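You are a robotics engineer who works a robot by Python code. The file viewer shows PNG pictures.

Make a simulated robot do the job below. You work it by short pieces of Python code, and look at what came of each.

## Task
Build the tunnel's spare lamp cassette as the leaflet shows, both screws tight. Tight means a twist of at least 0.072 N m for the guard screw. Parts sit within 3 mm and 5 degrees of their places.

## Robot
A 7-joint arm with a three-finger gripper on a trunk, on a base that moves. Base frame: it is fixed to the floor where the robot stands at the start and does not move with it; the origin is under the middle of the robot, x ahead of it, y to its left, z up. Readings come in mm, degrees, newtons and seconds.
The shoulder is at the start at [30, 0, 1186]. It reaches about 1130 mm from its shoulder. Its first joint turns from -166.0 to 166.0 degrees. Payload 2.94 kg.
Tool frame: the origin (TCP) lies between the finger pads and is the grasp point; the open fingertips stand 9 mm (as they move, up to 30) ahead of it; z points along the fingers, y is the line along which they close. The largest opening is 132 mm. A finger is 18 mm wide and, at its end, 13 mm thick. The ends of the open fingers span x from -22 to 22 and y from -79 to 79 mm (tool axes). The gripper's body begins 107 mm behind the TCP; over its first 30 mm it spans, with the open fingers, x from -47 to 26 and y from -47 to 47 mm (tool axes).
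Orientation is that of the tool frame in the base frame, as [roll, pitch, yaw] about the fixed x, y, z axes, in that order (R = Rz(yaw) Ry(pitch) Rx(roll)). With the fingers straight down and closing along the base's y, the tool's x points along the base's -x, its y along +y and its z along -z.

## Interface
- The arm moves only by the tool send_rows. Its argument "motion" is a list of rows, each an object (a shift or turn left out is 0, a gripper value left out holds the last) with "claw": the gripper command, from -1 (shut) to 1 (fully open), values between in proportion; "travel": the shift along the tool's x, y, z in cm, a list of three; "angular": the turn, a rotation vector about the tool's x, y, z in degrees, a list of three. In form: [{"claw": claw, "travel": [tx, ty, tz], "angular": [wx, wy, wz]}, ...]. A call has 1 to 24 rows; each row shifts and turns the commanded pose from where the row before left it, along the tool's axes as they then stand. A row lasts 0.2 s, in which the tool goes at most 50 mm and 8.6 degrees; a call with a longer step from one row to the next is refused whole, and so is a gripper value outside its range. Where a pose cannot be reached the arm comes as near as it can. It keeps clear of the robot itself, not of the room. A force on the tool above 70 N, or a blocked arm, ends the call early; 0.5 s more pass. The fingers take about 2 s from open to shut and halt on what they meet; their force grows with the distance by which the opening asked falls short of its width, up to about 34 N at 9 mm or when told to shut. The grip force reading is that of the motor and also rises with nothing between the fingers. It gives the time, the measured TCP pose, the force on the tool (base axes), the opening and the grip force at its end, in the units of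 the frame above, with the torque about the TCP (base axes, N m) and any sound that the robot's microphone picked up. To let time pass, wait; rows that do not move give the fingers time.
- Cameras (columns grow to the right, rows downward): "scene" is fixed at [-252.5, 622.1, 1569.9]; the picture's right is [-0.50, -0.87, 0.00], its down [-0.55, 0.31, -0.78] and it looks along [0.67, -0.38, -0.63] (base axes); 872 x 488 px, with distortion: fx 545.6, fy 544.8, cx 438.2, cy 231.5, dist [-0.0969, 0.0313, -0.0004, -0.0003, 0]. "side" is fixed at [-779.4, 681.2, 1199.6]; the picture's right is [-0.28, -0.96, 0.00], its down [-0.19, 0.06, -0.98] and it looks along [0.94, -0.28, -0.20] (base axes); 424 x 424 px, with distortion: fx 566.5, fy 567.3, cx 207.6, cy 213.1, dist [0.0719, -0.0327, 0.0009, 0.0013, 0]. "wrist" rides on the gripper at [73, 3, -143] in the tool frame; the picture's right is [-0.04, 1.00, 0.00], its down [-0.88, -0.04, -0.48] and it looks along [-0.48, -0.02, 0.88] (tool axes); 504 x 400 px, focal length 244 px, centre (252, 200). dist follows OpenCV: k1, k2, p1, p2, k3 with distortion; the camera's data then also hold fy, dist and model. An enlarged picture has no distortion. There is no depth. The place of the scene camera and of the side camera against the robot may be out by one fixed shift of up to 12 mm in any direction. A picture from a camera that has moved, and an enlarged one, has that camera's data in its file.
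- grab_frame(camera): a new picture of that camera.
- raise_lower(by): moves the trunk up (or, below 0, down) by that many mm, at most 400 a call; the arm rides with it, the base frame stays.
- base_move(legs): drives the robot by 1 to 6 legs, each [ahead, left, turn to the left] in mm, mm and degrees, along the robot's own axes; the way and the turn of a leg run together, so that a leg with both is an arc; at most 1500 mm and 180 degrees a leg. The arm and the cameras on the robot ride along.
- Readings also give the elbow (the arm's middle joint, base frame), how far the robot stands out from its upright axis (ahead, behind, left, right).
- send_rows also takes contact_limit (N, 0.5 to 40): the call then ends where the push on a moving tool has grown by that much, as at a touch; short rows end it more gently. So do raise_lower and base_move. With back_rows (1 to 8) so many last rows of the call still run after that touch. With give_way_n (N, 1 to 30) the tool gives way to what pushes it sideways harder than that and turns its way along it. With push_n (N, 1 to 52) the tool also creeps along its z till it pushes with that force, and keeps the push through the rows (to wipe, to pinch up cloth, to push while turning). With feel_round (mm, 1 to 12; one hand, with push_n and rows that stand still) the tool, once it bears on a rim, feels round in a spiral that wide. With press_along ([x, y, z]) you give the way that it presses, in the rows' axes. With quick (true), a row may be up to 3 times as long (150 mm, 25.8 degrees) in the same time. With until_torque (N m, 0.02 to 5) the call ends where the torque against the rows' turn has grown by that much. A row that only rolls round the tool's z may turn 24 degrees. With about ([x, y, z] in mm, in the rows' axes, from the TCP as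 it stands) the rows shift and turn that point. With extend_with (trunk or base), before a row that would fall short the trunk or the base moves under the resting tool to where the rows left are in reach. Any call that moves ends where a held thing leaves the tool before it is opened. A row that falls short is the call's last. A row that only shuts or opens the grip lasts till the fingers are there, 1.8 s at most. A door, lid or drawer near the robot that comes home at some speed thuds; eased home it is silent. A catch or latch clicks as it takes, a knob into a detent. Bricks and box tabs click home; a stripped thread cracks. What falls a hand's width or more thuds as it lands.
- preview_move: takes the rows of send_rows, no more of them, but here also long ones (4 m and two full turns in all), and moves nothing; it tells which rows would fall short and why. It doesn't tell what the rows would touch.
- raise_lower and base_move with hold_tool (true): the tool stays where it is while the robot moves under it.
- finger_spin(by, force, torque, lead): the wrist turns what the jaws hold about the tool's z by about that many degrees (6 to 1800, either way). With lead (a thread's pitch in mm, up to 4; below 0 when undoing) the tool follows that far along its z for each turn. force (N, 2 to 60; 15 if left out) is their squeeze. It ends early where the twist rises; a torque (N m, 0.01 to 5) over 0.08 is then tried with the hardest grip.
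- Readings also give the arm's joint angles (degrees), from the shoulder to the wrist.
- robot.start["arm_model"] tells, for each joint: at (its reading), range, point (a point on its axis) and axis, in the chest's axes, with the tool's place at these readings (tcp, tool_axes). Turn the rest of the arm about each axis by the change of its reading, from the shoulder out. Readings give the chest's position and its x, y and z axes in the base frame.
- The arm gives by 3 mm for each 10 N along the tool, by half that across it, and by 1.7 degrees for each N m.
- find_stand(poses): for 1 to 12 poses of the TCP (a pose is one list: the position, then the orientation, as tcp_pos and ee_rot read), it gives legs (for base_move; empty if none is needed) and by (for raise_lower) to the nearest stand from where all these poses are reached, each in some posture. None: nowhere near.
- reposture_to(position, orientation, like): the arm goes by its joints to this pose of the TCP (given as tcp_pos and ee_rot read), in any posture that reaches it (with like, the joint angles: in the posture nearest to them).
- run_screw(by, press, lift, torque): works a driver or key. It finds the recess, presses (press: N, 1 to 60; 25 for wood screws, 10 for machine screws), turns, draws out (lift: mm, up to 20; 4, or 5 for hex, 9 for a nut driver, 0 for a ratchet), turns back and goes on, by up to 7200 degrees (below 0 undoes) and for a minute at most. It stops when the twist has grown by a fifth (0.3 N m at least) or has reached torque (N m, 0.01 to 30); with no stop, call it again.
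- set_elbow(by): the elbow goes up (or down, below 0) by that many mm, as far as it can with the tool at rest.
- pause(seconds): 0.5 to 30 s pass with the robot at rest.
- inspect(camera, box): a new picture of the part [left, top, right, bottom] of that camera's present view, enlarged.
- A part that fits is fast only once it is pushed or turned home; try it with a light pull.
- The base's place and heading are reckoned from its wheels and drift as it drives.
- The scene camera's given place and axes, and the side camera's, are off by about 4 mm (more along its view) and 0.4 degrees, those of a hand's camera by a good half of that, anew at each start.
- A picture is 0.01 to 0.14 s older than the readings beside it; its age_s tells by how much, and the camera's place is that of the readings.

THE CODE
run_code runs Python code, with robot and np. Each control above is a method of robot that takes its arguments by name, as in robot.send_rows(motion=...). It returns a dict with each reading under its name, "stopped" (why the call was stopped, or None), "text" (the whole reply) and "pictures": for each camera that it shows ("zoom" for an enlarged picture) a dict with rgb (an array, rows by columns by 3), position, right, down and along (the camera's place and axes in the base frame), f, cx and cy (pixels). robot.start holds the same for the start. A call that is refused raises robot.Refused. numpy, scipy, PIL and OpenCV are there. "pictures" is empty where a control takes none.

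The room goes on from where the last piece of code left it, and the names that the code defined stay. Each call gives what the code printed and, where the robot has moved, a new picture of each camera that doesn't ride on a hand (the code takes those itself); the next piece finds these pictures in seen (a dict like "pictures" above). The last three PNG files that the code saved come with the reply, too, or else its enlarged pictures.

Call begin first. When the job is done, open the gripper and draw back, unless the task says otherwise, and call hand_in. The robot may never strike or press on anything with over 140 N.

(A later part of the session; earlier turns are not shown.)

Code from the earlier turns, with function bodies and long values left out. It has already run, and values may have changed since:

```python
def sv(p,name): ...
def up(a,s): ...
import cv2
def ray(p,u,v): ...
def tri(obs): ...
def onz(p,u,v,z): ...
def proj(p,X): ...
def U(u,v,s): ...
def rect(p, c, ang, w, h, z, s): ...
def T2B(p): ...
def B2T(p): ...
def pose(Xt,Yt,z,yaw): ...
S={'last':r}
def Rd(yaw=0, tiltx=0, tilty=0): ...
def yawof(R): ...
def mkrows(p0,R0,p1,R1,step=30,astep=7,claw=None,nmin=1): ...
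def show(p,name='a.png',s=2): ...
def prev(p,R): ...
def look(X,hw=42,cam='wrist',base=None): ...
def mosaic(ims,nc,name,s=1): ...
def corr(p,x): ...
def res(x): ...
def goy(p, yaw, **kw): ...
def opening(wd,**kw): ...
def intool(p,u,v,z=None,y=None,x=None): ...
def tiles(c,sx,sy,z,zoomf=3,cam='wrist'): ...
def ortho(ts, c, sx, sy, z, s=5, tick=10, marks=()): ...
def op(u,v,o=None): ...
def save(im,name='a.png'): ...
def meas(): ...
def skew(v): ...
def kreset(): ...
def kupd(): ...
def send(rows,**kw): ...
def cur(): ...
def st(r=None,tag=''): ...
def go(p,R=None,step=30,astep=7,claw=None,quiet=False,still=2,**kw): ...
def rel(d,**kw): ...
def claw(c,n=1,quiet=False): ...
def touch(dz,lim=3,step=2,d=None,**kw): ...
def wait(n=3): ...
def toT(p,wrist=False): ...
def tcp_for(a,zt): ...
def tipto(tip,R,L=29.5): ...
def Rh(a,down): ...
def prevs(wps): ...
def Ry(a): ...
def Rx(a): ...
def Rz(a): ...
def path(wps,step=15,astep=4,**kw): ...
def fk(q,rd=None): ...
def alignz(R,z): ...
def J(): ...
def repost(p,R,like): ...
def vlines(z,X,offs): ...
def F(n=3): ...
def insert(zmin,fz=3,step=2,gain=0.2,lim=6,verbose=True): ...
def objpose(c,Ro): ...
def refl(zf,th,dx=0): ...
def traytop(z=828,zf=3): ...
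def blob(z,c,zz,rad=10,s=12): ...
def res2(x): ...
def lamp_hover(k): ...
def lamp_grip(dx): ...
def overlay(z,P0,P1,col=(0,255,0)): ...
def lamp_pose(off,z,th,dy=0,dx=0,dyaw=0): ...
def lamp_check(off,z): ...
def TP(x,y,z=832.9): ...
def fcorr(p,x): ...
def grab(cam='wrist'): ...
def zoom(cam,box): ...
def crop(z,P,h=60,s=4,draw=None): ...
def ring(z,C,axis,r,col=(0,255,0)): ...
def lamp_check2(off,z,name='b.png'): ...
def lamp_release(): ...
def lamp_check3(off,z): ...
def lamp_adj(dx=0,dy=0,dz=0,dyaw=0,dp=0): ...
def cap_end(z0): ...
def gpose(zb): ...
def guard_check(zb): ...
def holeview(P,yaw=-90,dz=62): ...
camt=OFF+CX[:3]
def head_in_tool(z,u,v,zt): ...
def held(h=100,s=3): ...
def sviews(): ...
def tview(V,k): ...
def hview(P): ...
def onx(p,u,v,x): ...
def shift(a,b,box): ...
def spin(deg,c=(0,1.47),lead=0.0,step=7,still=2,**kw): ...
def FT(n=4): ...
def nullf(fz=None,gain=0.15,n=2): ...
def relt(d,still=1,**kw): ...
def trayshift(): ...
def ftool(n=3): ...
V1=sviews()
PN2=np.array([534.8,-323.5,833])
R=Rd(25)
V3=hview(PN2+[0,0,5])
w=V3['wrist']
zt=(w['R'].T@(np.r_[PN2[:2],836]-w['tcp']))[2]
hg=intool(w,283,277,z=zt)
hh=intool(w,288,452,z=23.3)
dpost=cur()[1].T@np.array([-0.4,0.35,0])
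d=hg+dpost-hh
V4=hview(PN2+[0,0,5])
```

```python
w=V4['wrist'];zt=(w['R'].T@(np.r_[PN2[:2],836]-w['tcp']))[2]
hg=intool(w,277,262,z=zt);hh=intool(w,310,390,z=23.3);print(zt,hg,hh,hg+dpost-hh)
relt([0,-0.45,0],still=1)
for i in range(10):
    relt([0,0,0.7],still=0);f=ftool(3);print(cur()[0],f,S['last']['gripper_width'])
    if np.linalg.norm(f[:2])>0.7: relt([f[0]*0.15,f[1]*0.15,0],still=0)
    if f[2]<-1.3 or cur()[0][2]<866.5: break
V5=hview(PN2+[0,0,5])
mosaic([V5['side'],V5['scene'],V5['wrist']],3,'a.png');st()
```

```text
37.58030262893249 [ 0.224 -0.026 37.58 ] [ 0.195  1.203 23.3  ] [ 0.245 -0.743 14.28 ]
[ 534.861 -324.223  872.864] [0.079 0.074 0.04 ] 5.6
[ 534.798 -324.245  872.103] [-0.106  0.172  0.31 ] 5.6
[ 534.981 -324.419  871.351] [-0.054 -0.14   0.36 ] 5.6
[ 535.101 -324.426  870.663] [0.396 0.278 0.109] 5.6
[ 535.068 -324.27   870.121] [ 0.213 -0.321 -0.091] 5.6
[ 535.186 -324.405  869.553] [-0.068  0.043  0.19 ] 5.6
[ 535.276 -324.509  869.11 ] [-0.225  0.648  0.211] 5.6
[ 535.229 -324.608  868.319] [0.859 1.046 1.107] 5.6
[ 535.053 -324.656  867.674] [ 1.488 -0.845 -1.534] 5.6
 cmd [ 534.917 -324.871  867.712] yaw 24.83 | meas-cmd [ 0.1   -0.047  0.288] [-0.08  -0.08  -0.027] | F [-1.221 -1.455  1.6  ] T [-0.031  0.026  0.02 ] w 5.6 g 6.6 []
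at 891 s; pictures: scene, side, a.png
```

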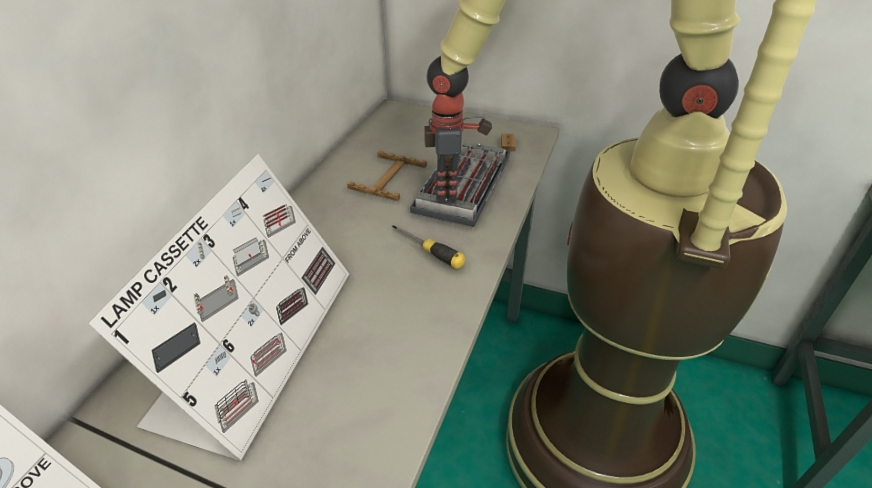

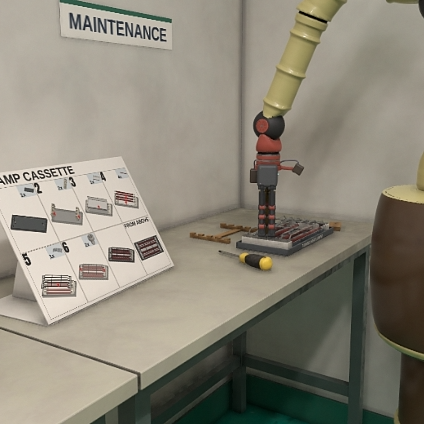

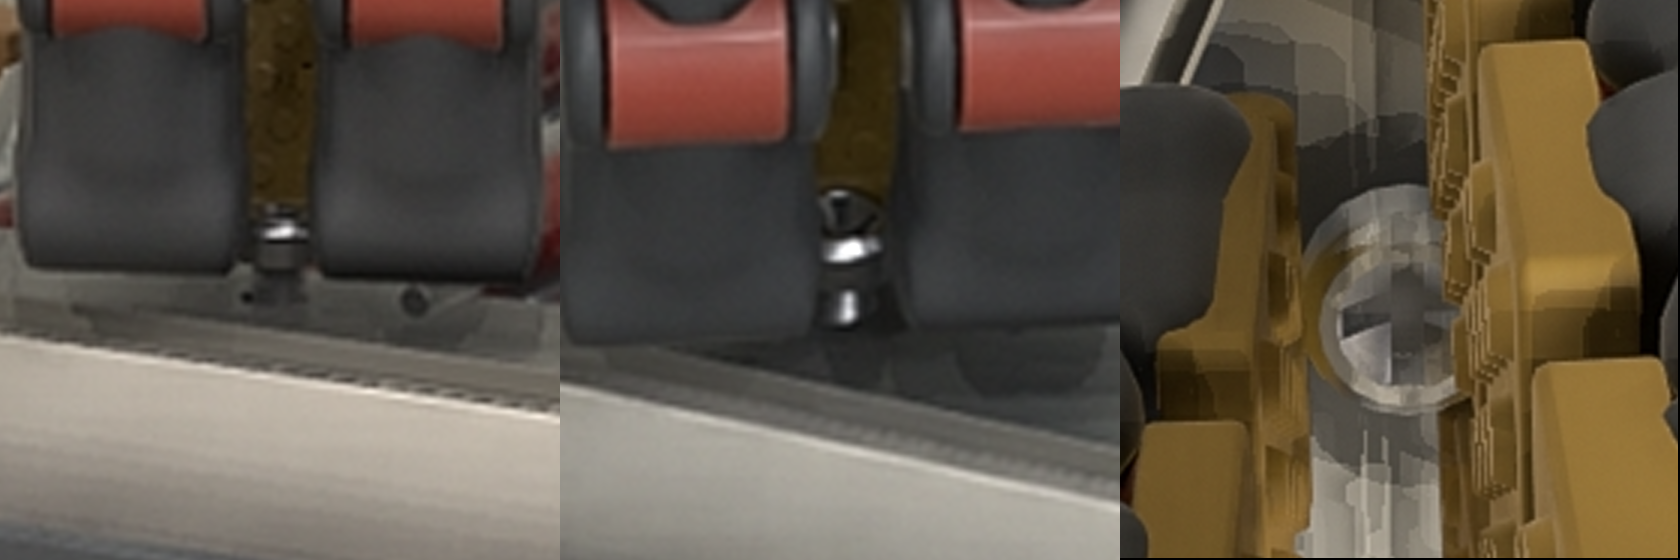

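```python
def comply(fz=-1.5,n=2,g=0.12):
    for i in range(n):
        f=ftool(3);d=np.r_[np.where(np.abs(f[:2])>0.5,f[:2]*g,0),np.clip((f[2]-fz)*0.25,-.5,.5) if abs(f[2]-fz)>0.6 else 0]
        if np.linalg.norm(d)<0.05: break
        relt(d,still=0)
    return f
print(comply())
for i in range(4):
    spin(12,c=(0,1.4),lead=0.8,still=0);print(comply(n=1),S['last']['gripper_width'],yawof(cur()[1]))
V6=hview(PN2+[0,0,5])
send([{'claw':9/66-1,'travel':[0,0.1,-0.06]},{},{},{}]);print(ftool(),S['last']['gripper_width'])
V7=hview(PN2+[0,0,5])
mosaic([V6['side'],V6['scene'],V6['wrist'],V7['side'],V7['scene'],V7['wrist']],3,'a.png');st()
```

```text
[ 1.05  -1.469 -1.733]
[-2.188 -0.53  -1.843] 5.6 12.897850435868882
[-0.029 -1.344 -1.461] 5.6 0.9375212254760553
[ 2.38   1.559 -1.415] 5.6 -11.061001465092955
[ 2.414  1.231 -1.763] 5.6 -23.03693693914375
[-0.222 -1.869  0.987] 7.5
 cmd [ 534.382 -323.575  868.13 ] yaw -23.00 | meas-cmd [ 0.266 -0.382 -0.43 ] [ 0.095 -0.25   0.203] | F [-0.523 -1.806 -0.99 ] T [-0.059  0.023 -0.01 ] w 7.5 g 0.0 []
at 902 s; pictures: scene, side, a.png
```

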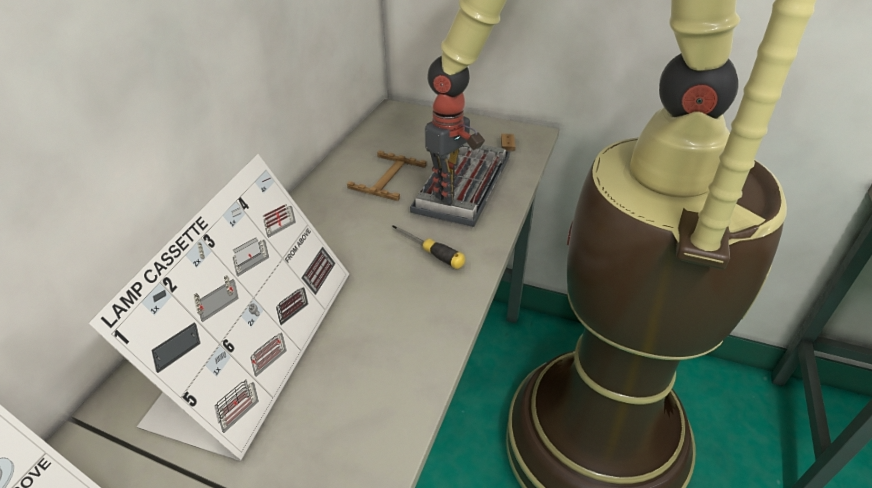

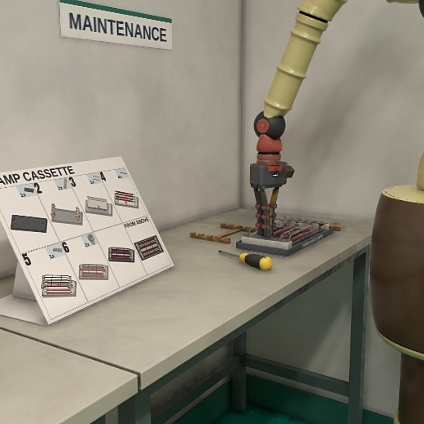

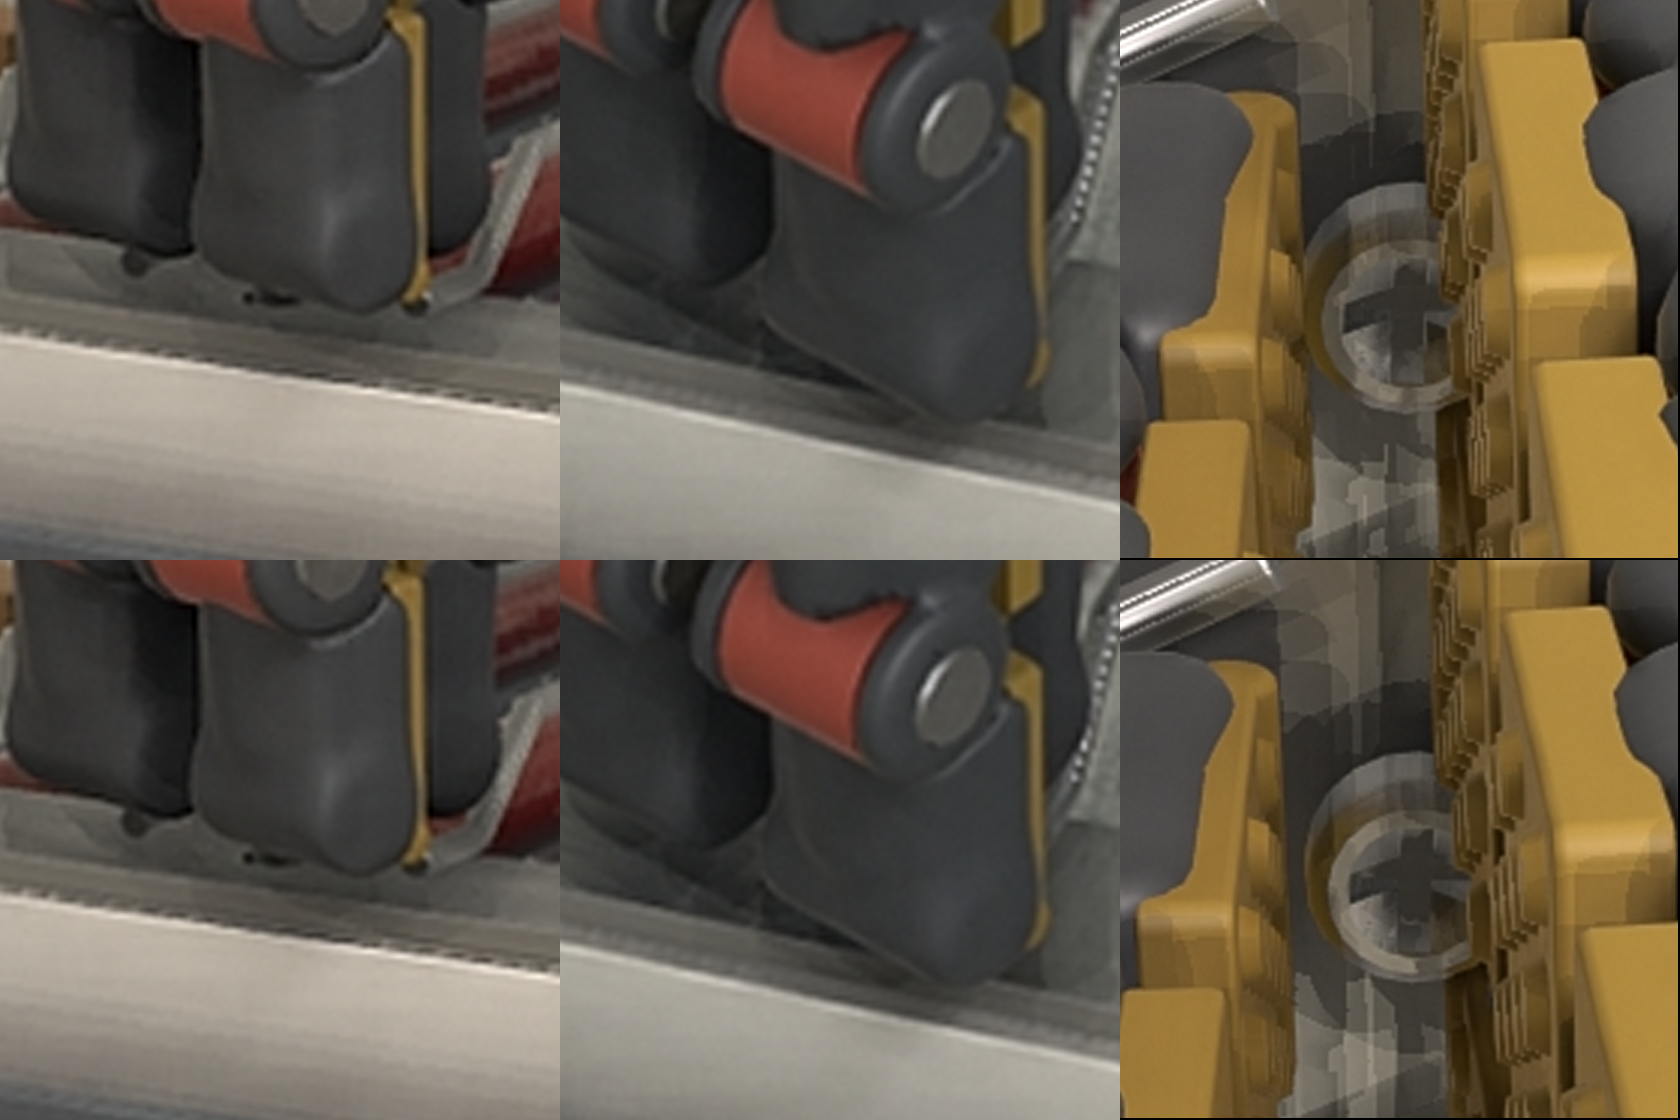

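```python
w=9
for i in range(3):
    w+=5;f=ftool(2)
    send([{'claw':w/66-1,'travel':[float(np.clip(f[0]*0.012,-.04,.04)),0.0,-0.07]},{'travel':[0,0.12,0]},{'travel':[0,0.12,0]},{},{}])
    f=ftool();print(w,cur()[0],f,S['last']['gripper_width'])
    if np.linalg.norm(f)>6 or np.linalg.norm(f)<0.6: break
V10=hview(PN2+[0,0,5])
mosaic([V10['side'],V10['scene'],V10['wrist']],3,'a.png')
```

```text
14 [ 535.263 -321.544  869.018] [-0.06  -0.112 -0.22 ] 13.8
at 905 s; pictures: scene, side, a.png
```

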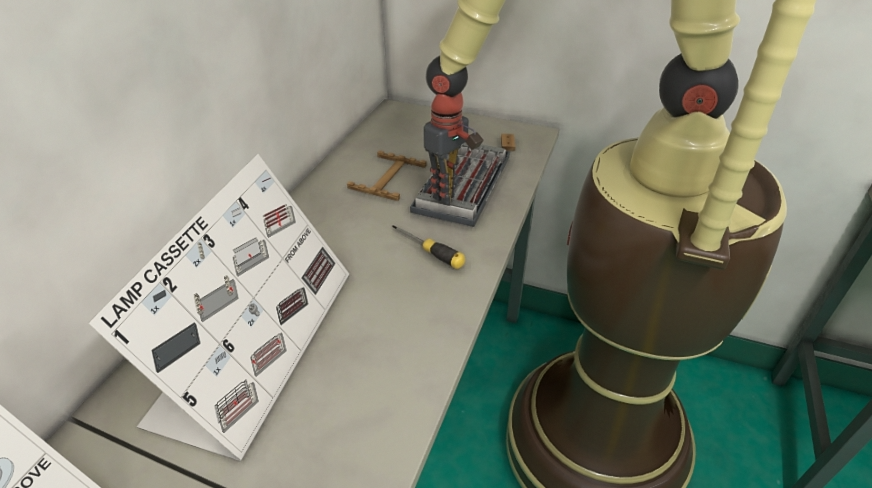

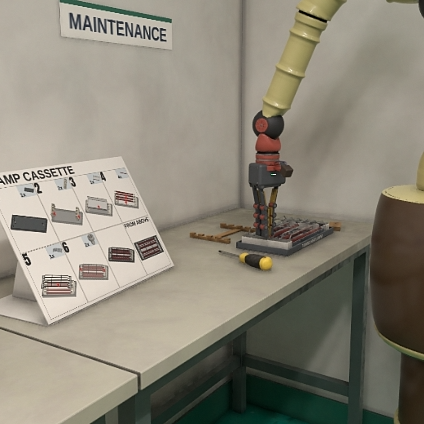

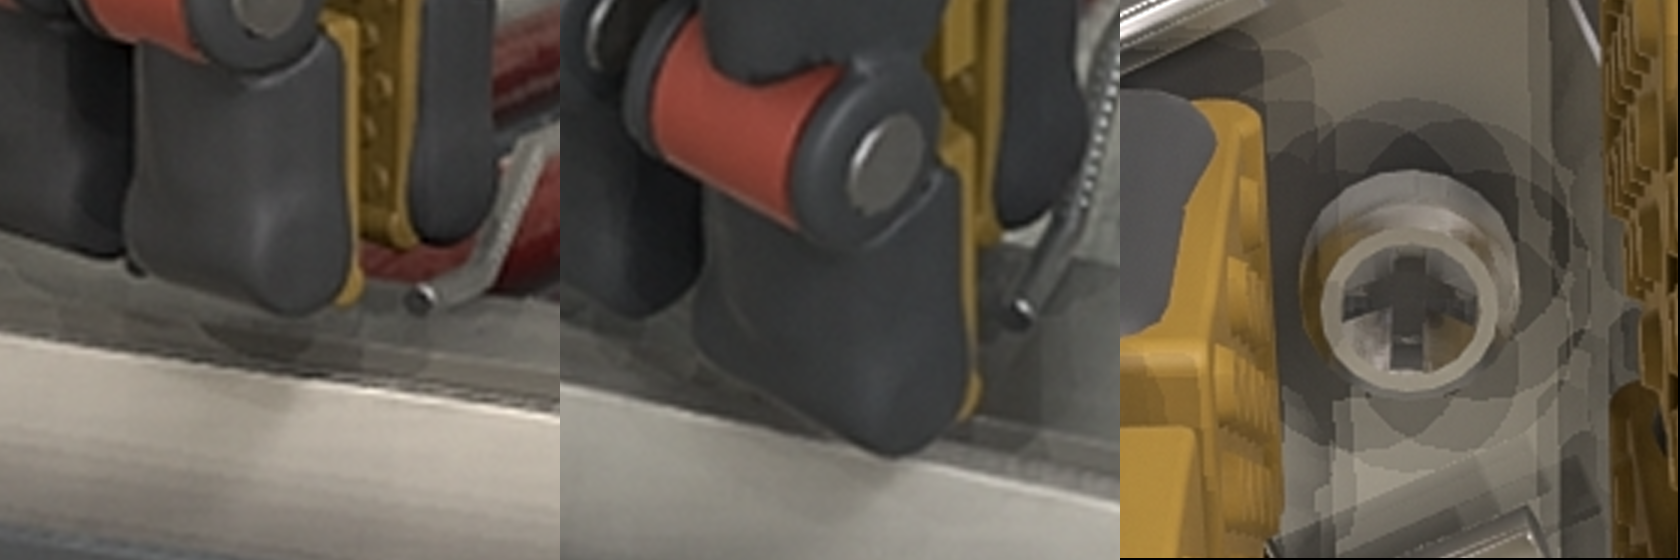

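```python
rel([0,0,40],step=8,quiet=True)
V11=hview(PN2+[0,0,5])
opening(60,quiet=True)
a0=-21.2
R=Rd(-90+a0)
DC=np.array([531,-193,815.])
go(np.r_[(DC-R@camt)[:2],905],R,quiet=True)
tsA=tiles(DC,240,130,815,4,'wrist');imA=ortho(tsA,DC,230,120,816,s=6,tick=10);save(imA,'a.png')
zd=look(DC,42,'side');zs=look(DC,72,'scene')
mosaic([up(zd['rgb'],2),V11['side'],up(zs['rgb'],1),V11['scene']],2,'b.png')
```

```text
at 911 s; pictures: scene, side, a.png, b.png
```

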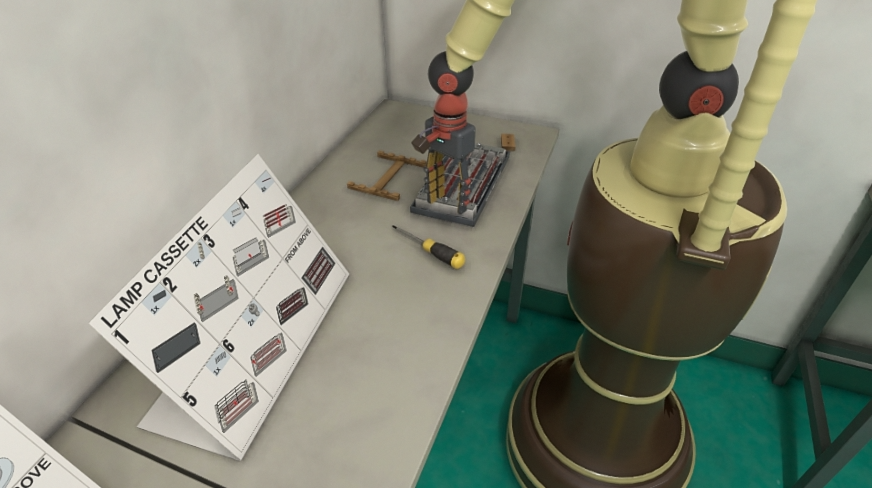

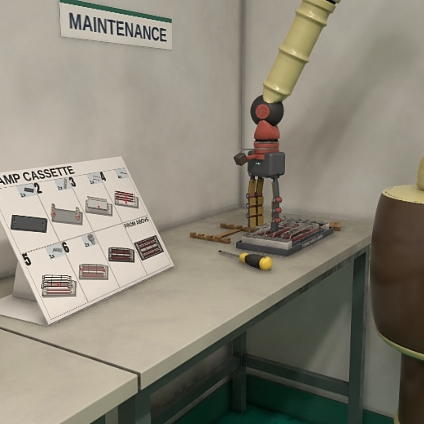

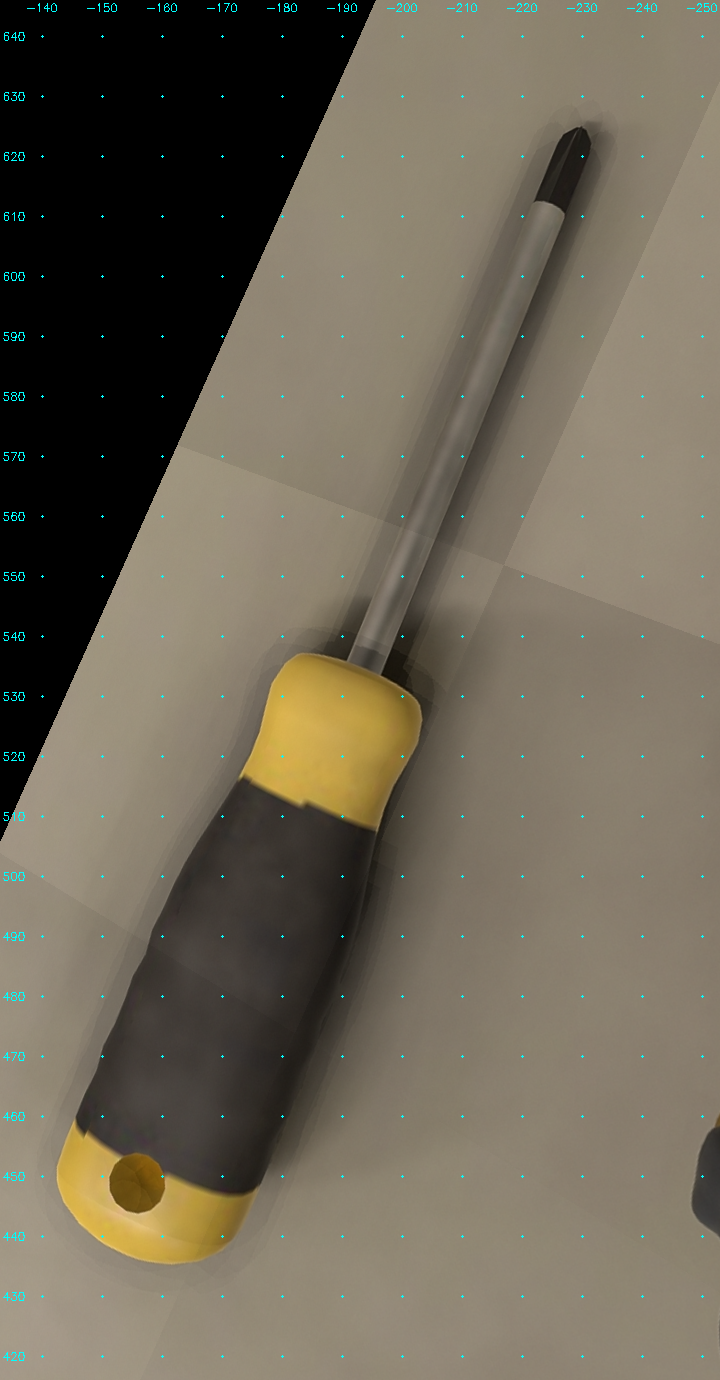

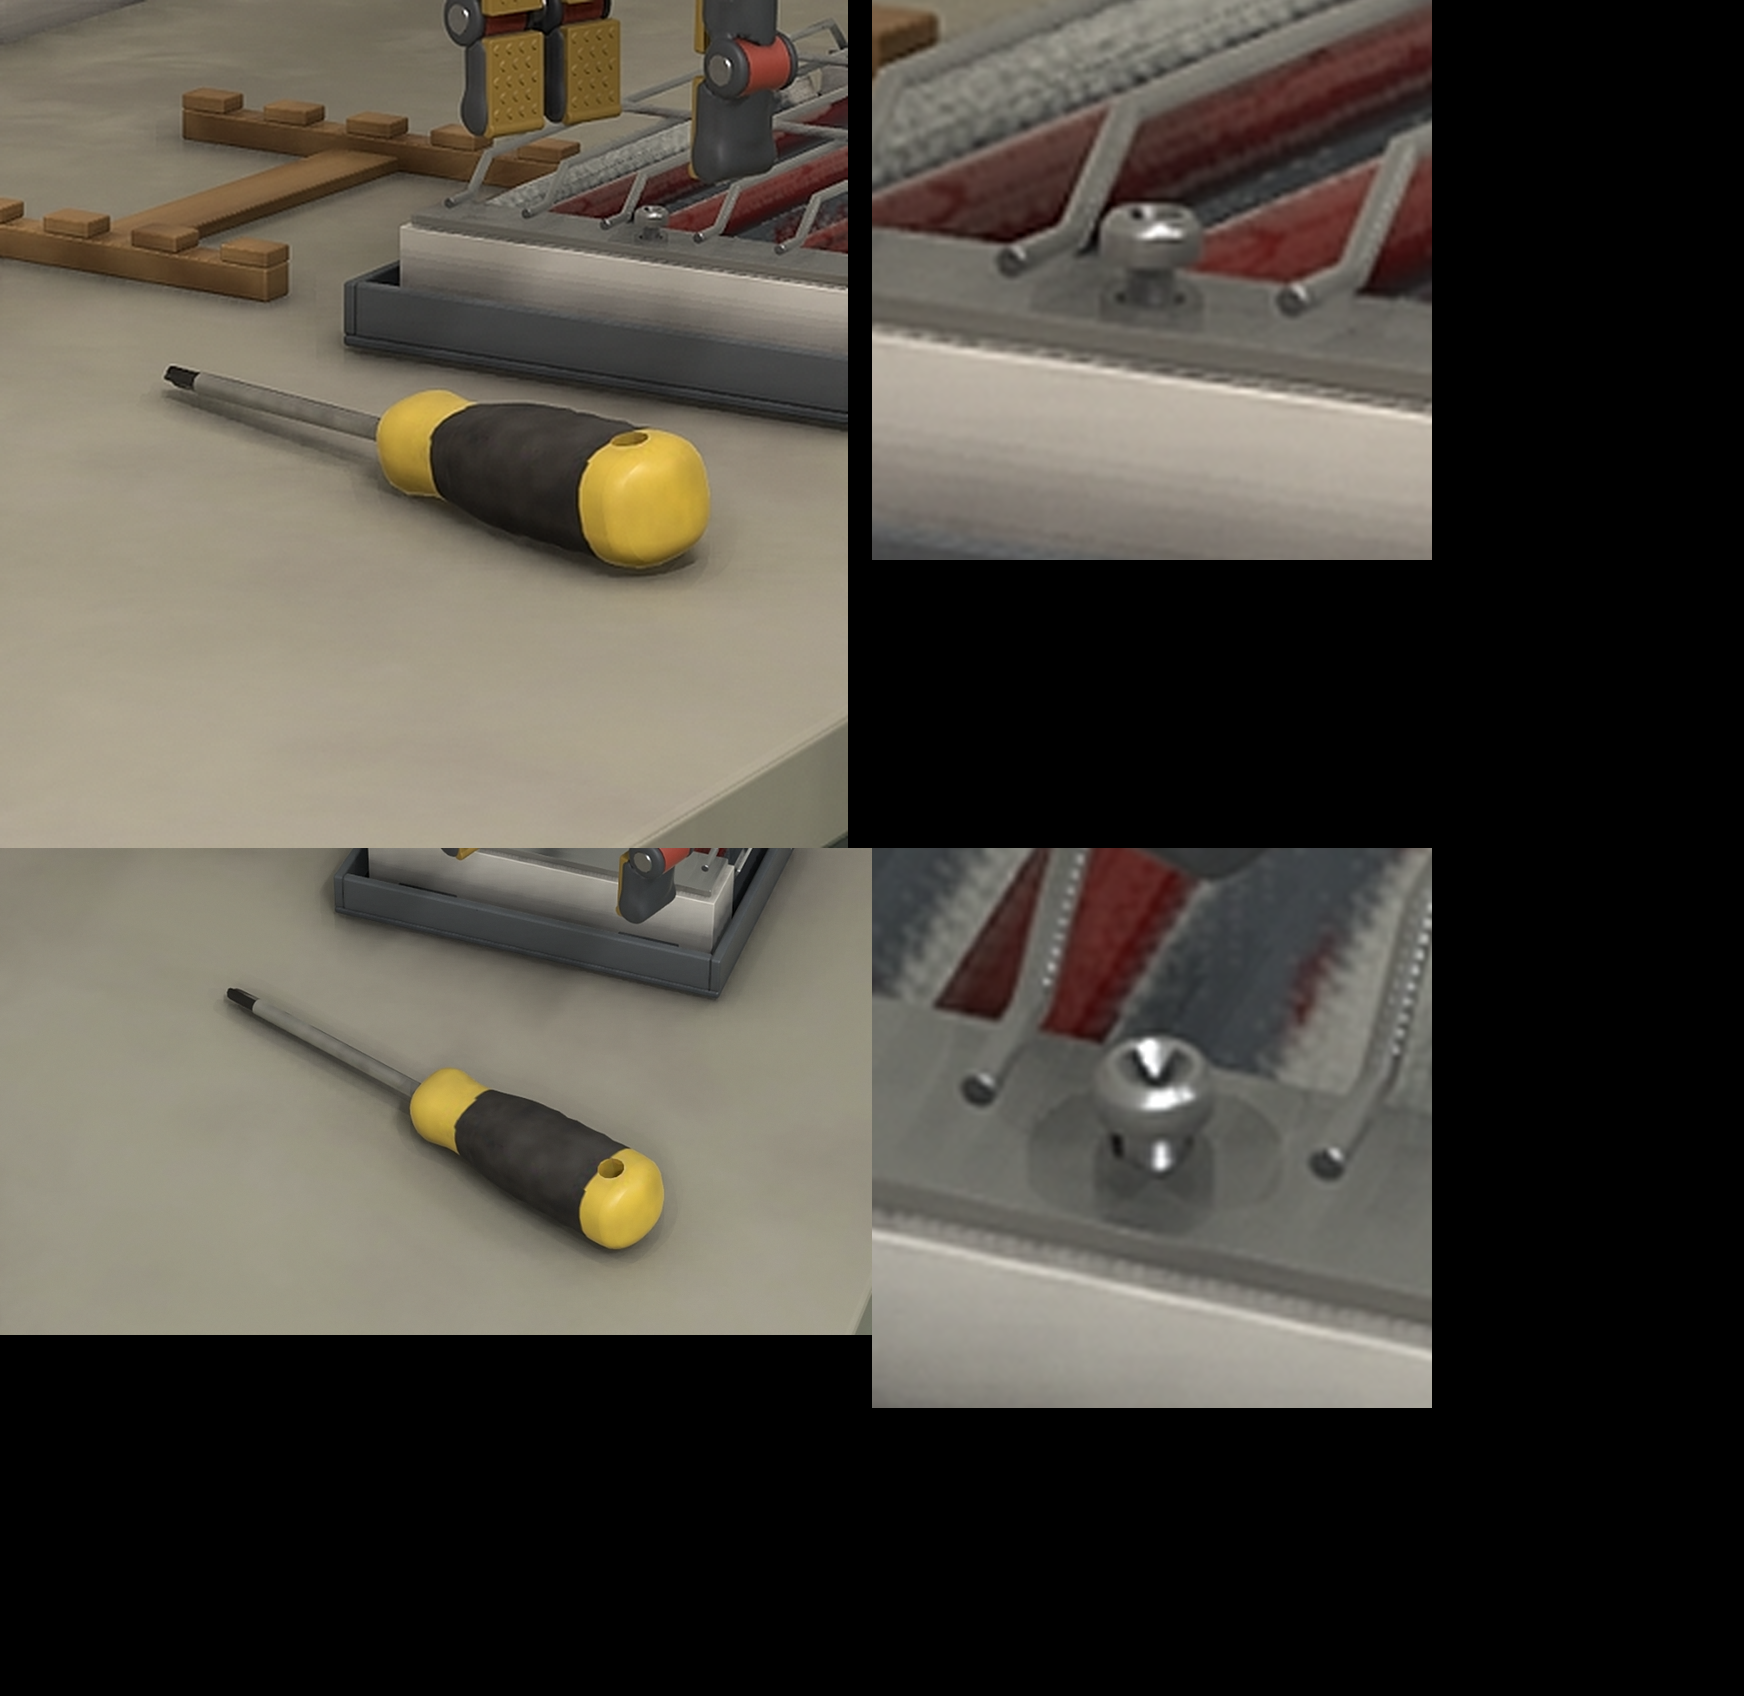

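```python
cam=tsA[0]['position']
def oray(u,v):
    P=op(u,v);P=np.r_[P[:2],S['o'][4]];d=P-cam;return cam,d/np.linalg.norm(d)
def trir(rs):
    A=np.zeros((3,3));b=np.zeros(3)
    for o,d in rs:
        M=np.eye(3)-np.outer(d,d);A+=M;b+=M@o
    X=np.linalg.solve(A,b);return X,[float(np.round(np.linalg.norm(np.cross(X-o,d)),2)) for o,d in rs]
Dt,e=trir([oray(581,127),ray(zd,*U(165,373,2)),ray(zs,227,143)]);print('tip',Dt,e)
Db,e=trir([oray(550,207),ray(zd,*U(196,381,2)),ray(zs,254,157)]);print('black end',Db,e)
Dr,e=trir([oray(366,668),ray(zd,*U(381,426,2)),ray(zs,417,240)]);print('root (approx)',Dr,e)
Dh,e=trir([oray(137,1183),ray(zd,*U(630,439,2)),ray(zs,611,320)]);print('hole',Dh,e)
ax=(Dt-Dr)/np.linalg.norm(Dt-Dr);print(ax,np.degrees(np.arctan2(ax[1],ax[0])),np.degrees(np.arcsin(ax[2])),np.linalg.norm(Dt-Dr))
q=dict(zd);q['rgb']=zd['rgb'].copy();q2=dict(zs);q2['rgb']=zs['rgb'].copy()
for s,r in((0,1),(14,3),(100,3),(110,13.5),(123,12),(150,16.5),(187,16.5),(203,5)):
    for qq in(q,q2): ring(qq,Dt-ax*s,ax,r)
mosaic([up(q['rgb'][150:320],4),up(q2['rgb'][120:420,200:690],3)],1,'a.png')
print(S['last']['text'])
```

```text
tip [ 630.344 -231.089  805.656] [1.31, 0.89, 0.44]
black end [ 616.578 -225.348  806.773] [1.89, 1.27, 0.63]
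root (approx) [ 538.397 -192.216  814.549] [4.12, 3.62, 0.74]
hole [ 454.441 -157.994  831.25 ] [0.25, 0.26, 0.38]
[ 0.917 -0.388 -0.089] -22.917734431743195 -5.091026232395221 100.2220927628649
t: 911.1
tcp_pos: [552.2, 129.3, 904.8]
ee_rot: [179.7, 0.2, 108.6]
force: [-0.2, 0.3, 0.6]
mean force: [0.0, 0.07, -0.25]
wrist_torque: [0.02, 0.0, 0.0]
gripper_width: 60.1
grasp_force: 0.0
joint angles: [-11.0, 5.4, 42.1, 106.7, -0.5, 25.5, 122.6]
elbow: [412.4, -44.8, 1529.7]
joints allow a turn about the tool's z of: [50.0, -290.0]
trunk travel left (down, up): [-250.0, 290.0]
robot x, y, heading: [248.3, -228.0, 39.7]
stands out: [516.0, 285.0, 276.0, 270.0]
chest position: [254.0, -223.6, 1187.0]
chest axes: [[0.7694, 0.6388, -0.0038], [-0.6388, 0.7694, -0.0017], [0.0019, 0.0037, 1.0]]
at 911 s; pictures: a.png
```

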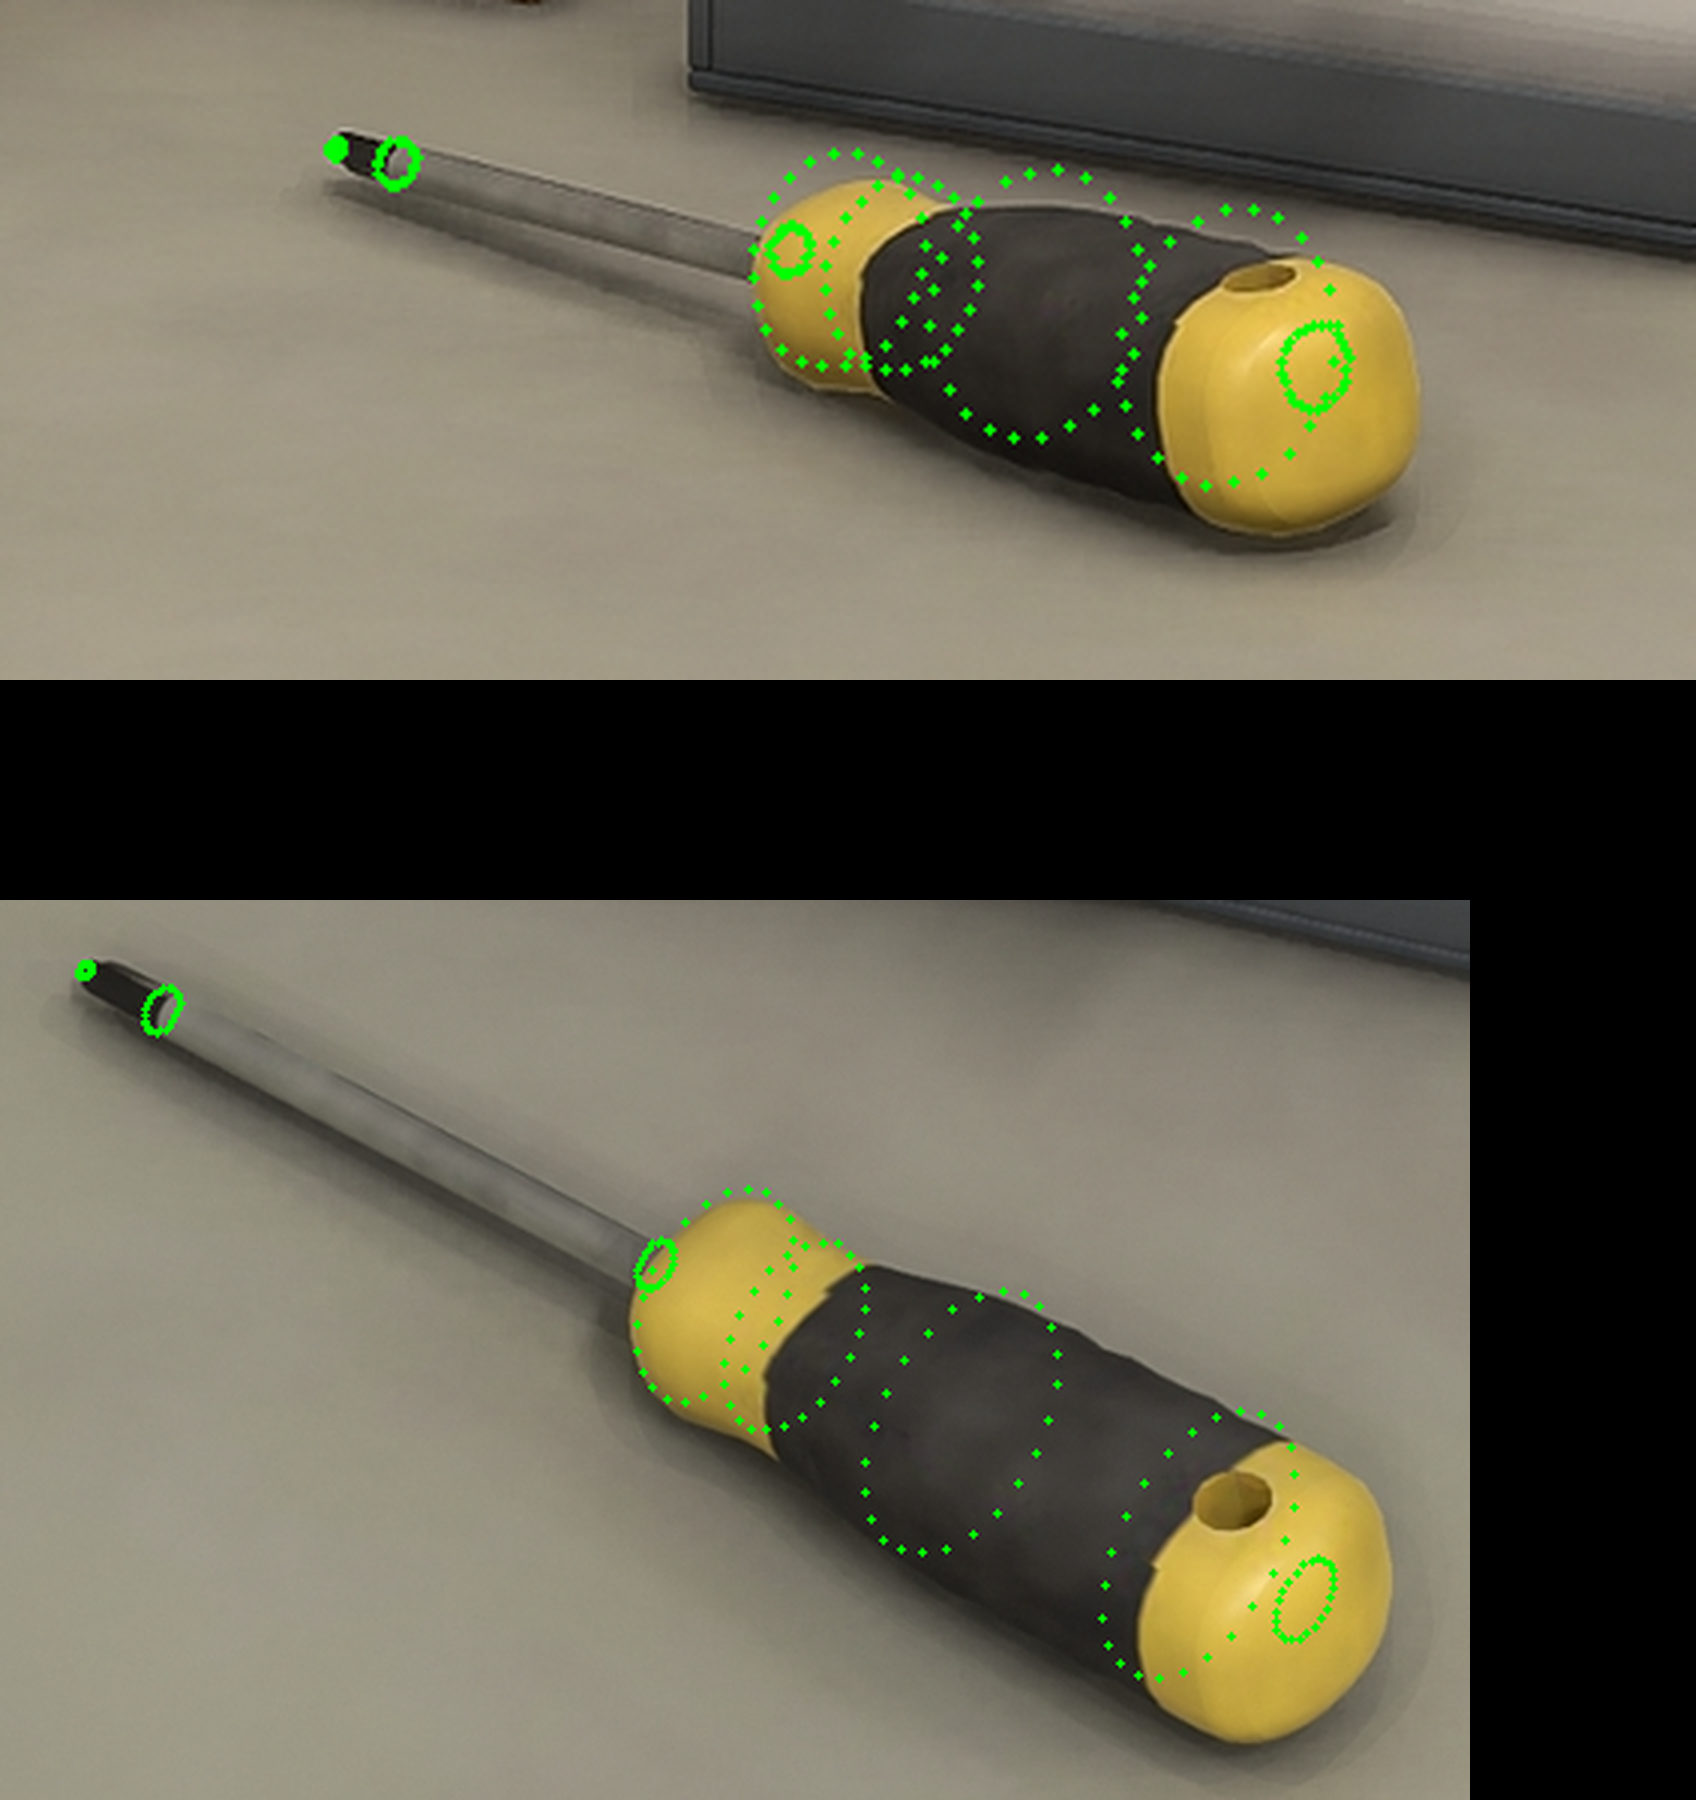

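```python
for j in robot.start['arm_model']['joints']: print(j)
print({k:v for k,v in robot.start['arm_model'].items() if k!='joints'})
for a,Y0 in((-35,0),(-35,100),(-21,60),(-45,-40)):
    print('----',a,Y0)
    P=np.array([345,Y0,818.])
    z=Rh(a,3.3)[:,2]
    prevs([([480,-100,950],Rd(0)),([380,Y0,950],Rd(a+180)),(P-z*40+[0,0,120],Rh(a,45)),(P-z*80+[0,0,60],Rh(a,3.3)),(P-z*80,Rh(a,3.3)),(P,Rh(a,3.3))])
```

```text
Traceback (most recent call last):
  File "code128", line 1, in <module>
    for j in robot.start['arm_model']['joints']: print(j)
             ~~~~~~~~~~~~~~~~~~~~~~~~^^^^^^^^^^
KeyError: 'joints'
at 911 s; pictures: none, as the robot has not moved
```

```python
print(robot.start['arm_model'])
for a,Y0 in((-35,0),(-35,100),(-21,60),(-45,-40)):
    print('----',a,Y0)
    P=np.array([345,Y0,818.])
    z=Rh(a,3.3)[:,2]
    prevs([([480,-100,950],Rd(0)),([380,Y0,950],Rd(a+180)),(P-z*40+[0,0,120],Rh(a,45)),(P-z*80+[0,0,60],Rh(a,3.3)),(P-z*80,Rh(a,3.3)),(P,Rh(a,3.3))])
```

```text
{'at': [21.83, -0.52, 25.63, 106.6, 0.06, 48.15, -21.87], 'range': [[-164.0, 164.0], [-84.0, 118.0], [-26.0, 95.0], [2.0, 147.0], [-164.0, 164.0], [-115.0, 115.0], [-172.0, 172.0]], 'point': [[26.6, 0.2, -176.8], [26.0, 0.2, 1.2], [23.4, 1.0, 224.7], [145.8, -48.2, 410.0], [263.2, -95.2, 353.5], [458.3, -173.1, 167.4], [458.7, -173.2, 97.4]], 'axis': [[0.0034, -0.0002, -1.0], [0.3718, 0.9283, 0.0011], [0.3718, 0.9283, 0.0011], [0.3718, 0.9283, 0.0011], [0.6952, -0.2777, -0.6631], [0.3725, 0.928, 0.0019], [0.0058, -0.0003, -1.0]], 'slides': [False, False, False, False, False, False, False], 'tcp': [459.9, -173.2, -100.6], 'tool_axes': [[-1.0, 0.0, -0.0058], [0.0, 1.0, -0.0003], [0.0058, -0.0003, -1.0]]}
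---- -35 0
would fall short: row 4, 5, 6 (row 4: the arm would meet the robot's body; short by 60.0 mm and 35.0 degrees; no clear posture reaches the last pose from here; it does with the base 0.0 mm ahead and 100.0 to the left; it does with the tool turned by [-1.0, 0.0, -15.0] degrees about the base axes; with extend_with the robot looks for a place from which the rows are in reach)
---- -35 100
would fall short: row 4, 5, 6 (row 4: the arm would meet the robot's body; short by 66.0 mm and 39.0 degrees; no clear posture reaches the last pose from here; it does with the base -71.0 mm ahead and 71.0 to the left; it does with the tool turned by [-2.0, 0.0, -30.0] degrees about the base axes; with extend_with the robot looks for a place from which the rows are in reach)
---- -21 60
would fall short: row 4, 5, 6 (row 4: the arm would meet the robot's body; short by 71.0 mm and 43.0 degrees; no clear posture reaches the last pose from here; it does with the base -71.0 mm ahead and 71.0 to the left; it does with the tool turned by [-2.0, -1.0, -30.0] degrees about the base axes; with extend_with the robot looks for a place from which the rows are in reach)
---- -45 -40
would fall short: row 4, 5, 6 (row 4: the arm would meet the robot's body; short by 43.0 mm and 26.0 degrees; another posture of the arm reaches the last pose; with extend_with the robot looks for a place from which the rows are in reach)
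at 911 s; pictures: scene, side
```

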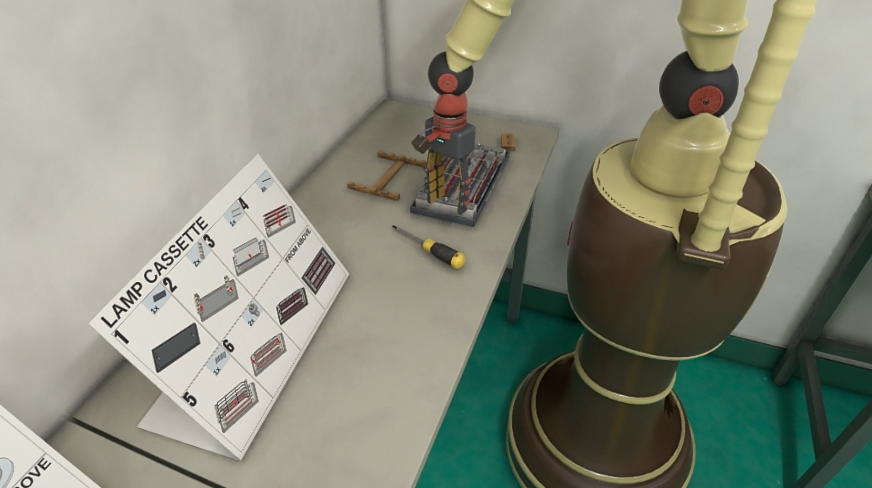

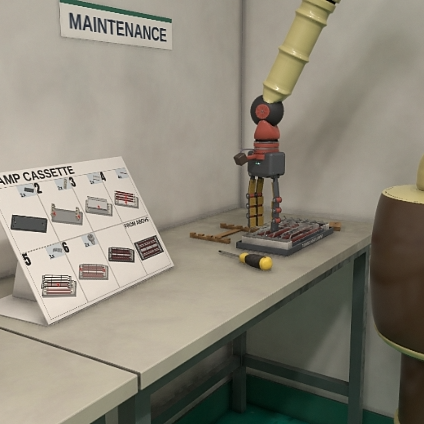

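```python
for a,Y0 in((-50,-100),(-55,-100),(-60,-100),(-60,-60),(-60,0),(-65,-60),(-55,-130)):
    print('----',a,Y0)
    P=np.array([345,Y0,818.])
    z=Rh(a,3.3)[:,2]
    prevs([([480,-100,950],Rd(0)),([390,Y0,950],Rd(a+180)),(P-z*40+[0,0,120],Rh(a,45)),(P-z*70+[0,0,60],Rh(a,3.3)),(P-z*70,Rh(a,3.3)),(P,Rh(a,3.3))])
```

```text
---- -50 -100
would fall short: row 4, 5, 6 (row 4: the arm would meet the robot's body; short by 17.0 mm and 11.0 degrees; another posture of the arm reaches the last pose; with extend_with the robot looks for a place from which the rows are in reach)
---- -55 -100
would fall short: row 5 (row 5: the arm would meet the robot's body; short by 58.0 mm and 0.0 degrees; another posture of the arm reaches the last pose; with extend_with the robot looks for a place from which the rows are in reach)
---- -60 -100
every row is in reach
---- -60 -60
every row is in reach
---- -60 0
would fall short: row 4, 5 (row 4: the arm would meet the robot's body; short by 4.0 mm and 2.0 degrees; another posture of the arm reaches the last pose; with extend_with the robot looks for a place from which the rows are in reach)
---- -65 -60
every row is in reach
---- -55 -130
would fall short: row 5 (row 5: the arm would meet the robot's body; short by 30.0 mm and 0.0 degrees; another posture of the arm reaches the last pose; with extend_with the robot looks for a place from which the rows are in reach)
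at 911 s; pictures: scene, side
```

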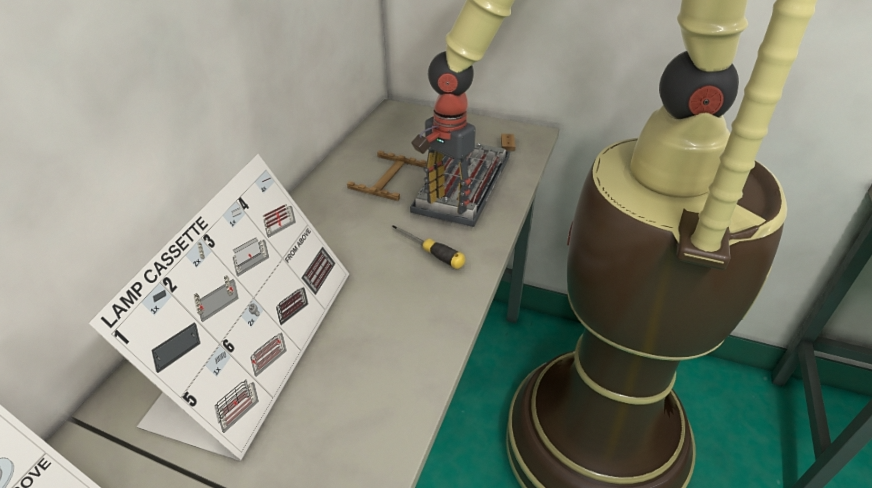

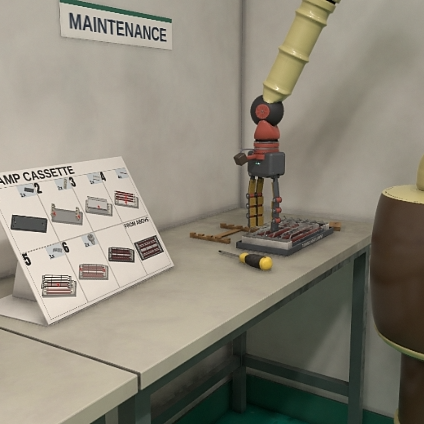

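```python
a0=-22.1;u0=np.array([np.cos(np.radians(a0)),np.sin(np.radians(a0)),0]);E0=np.array([437.3,-153.9,817.])
DRV0=dict(end=E0.copy(),u=u0.copy(),a=a0)
go([520,-200,930],Rd(-20),quiet=True)
R=Rd(0);PE=np.array([355,-90,800.])
go(np.r_[(PE-R@camt)[:2],880],R,quiet=True)
ts=tiles(PE,50,150,800,4,'wrist');im=ortho(ts,PE,50,150,800,s=10,tick=10);save(im,'a.png')
zd=look(PE,35,'side');zs=look(PE,72,'scene')
for q in(zd,zs):
    q['rgb']=q['rgb'].copy()
    for Y in range(-160,-19,20):
        for X in(355,360):
            u,v=proj(q,[X,Y,800]);cv2.circle(q['rgb'],(int(round(u)),int(round(v))),1,(255,0,0) if X==355 else (0,0,255),-1)
mosaic([up(zd['rgb'],2),up(zs['rgb'][:,200:680],2)],2,'b.png')
```

```text
at 916 s; pictures: scene, side, a.png, b.png
```

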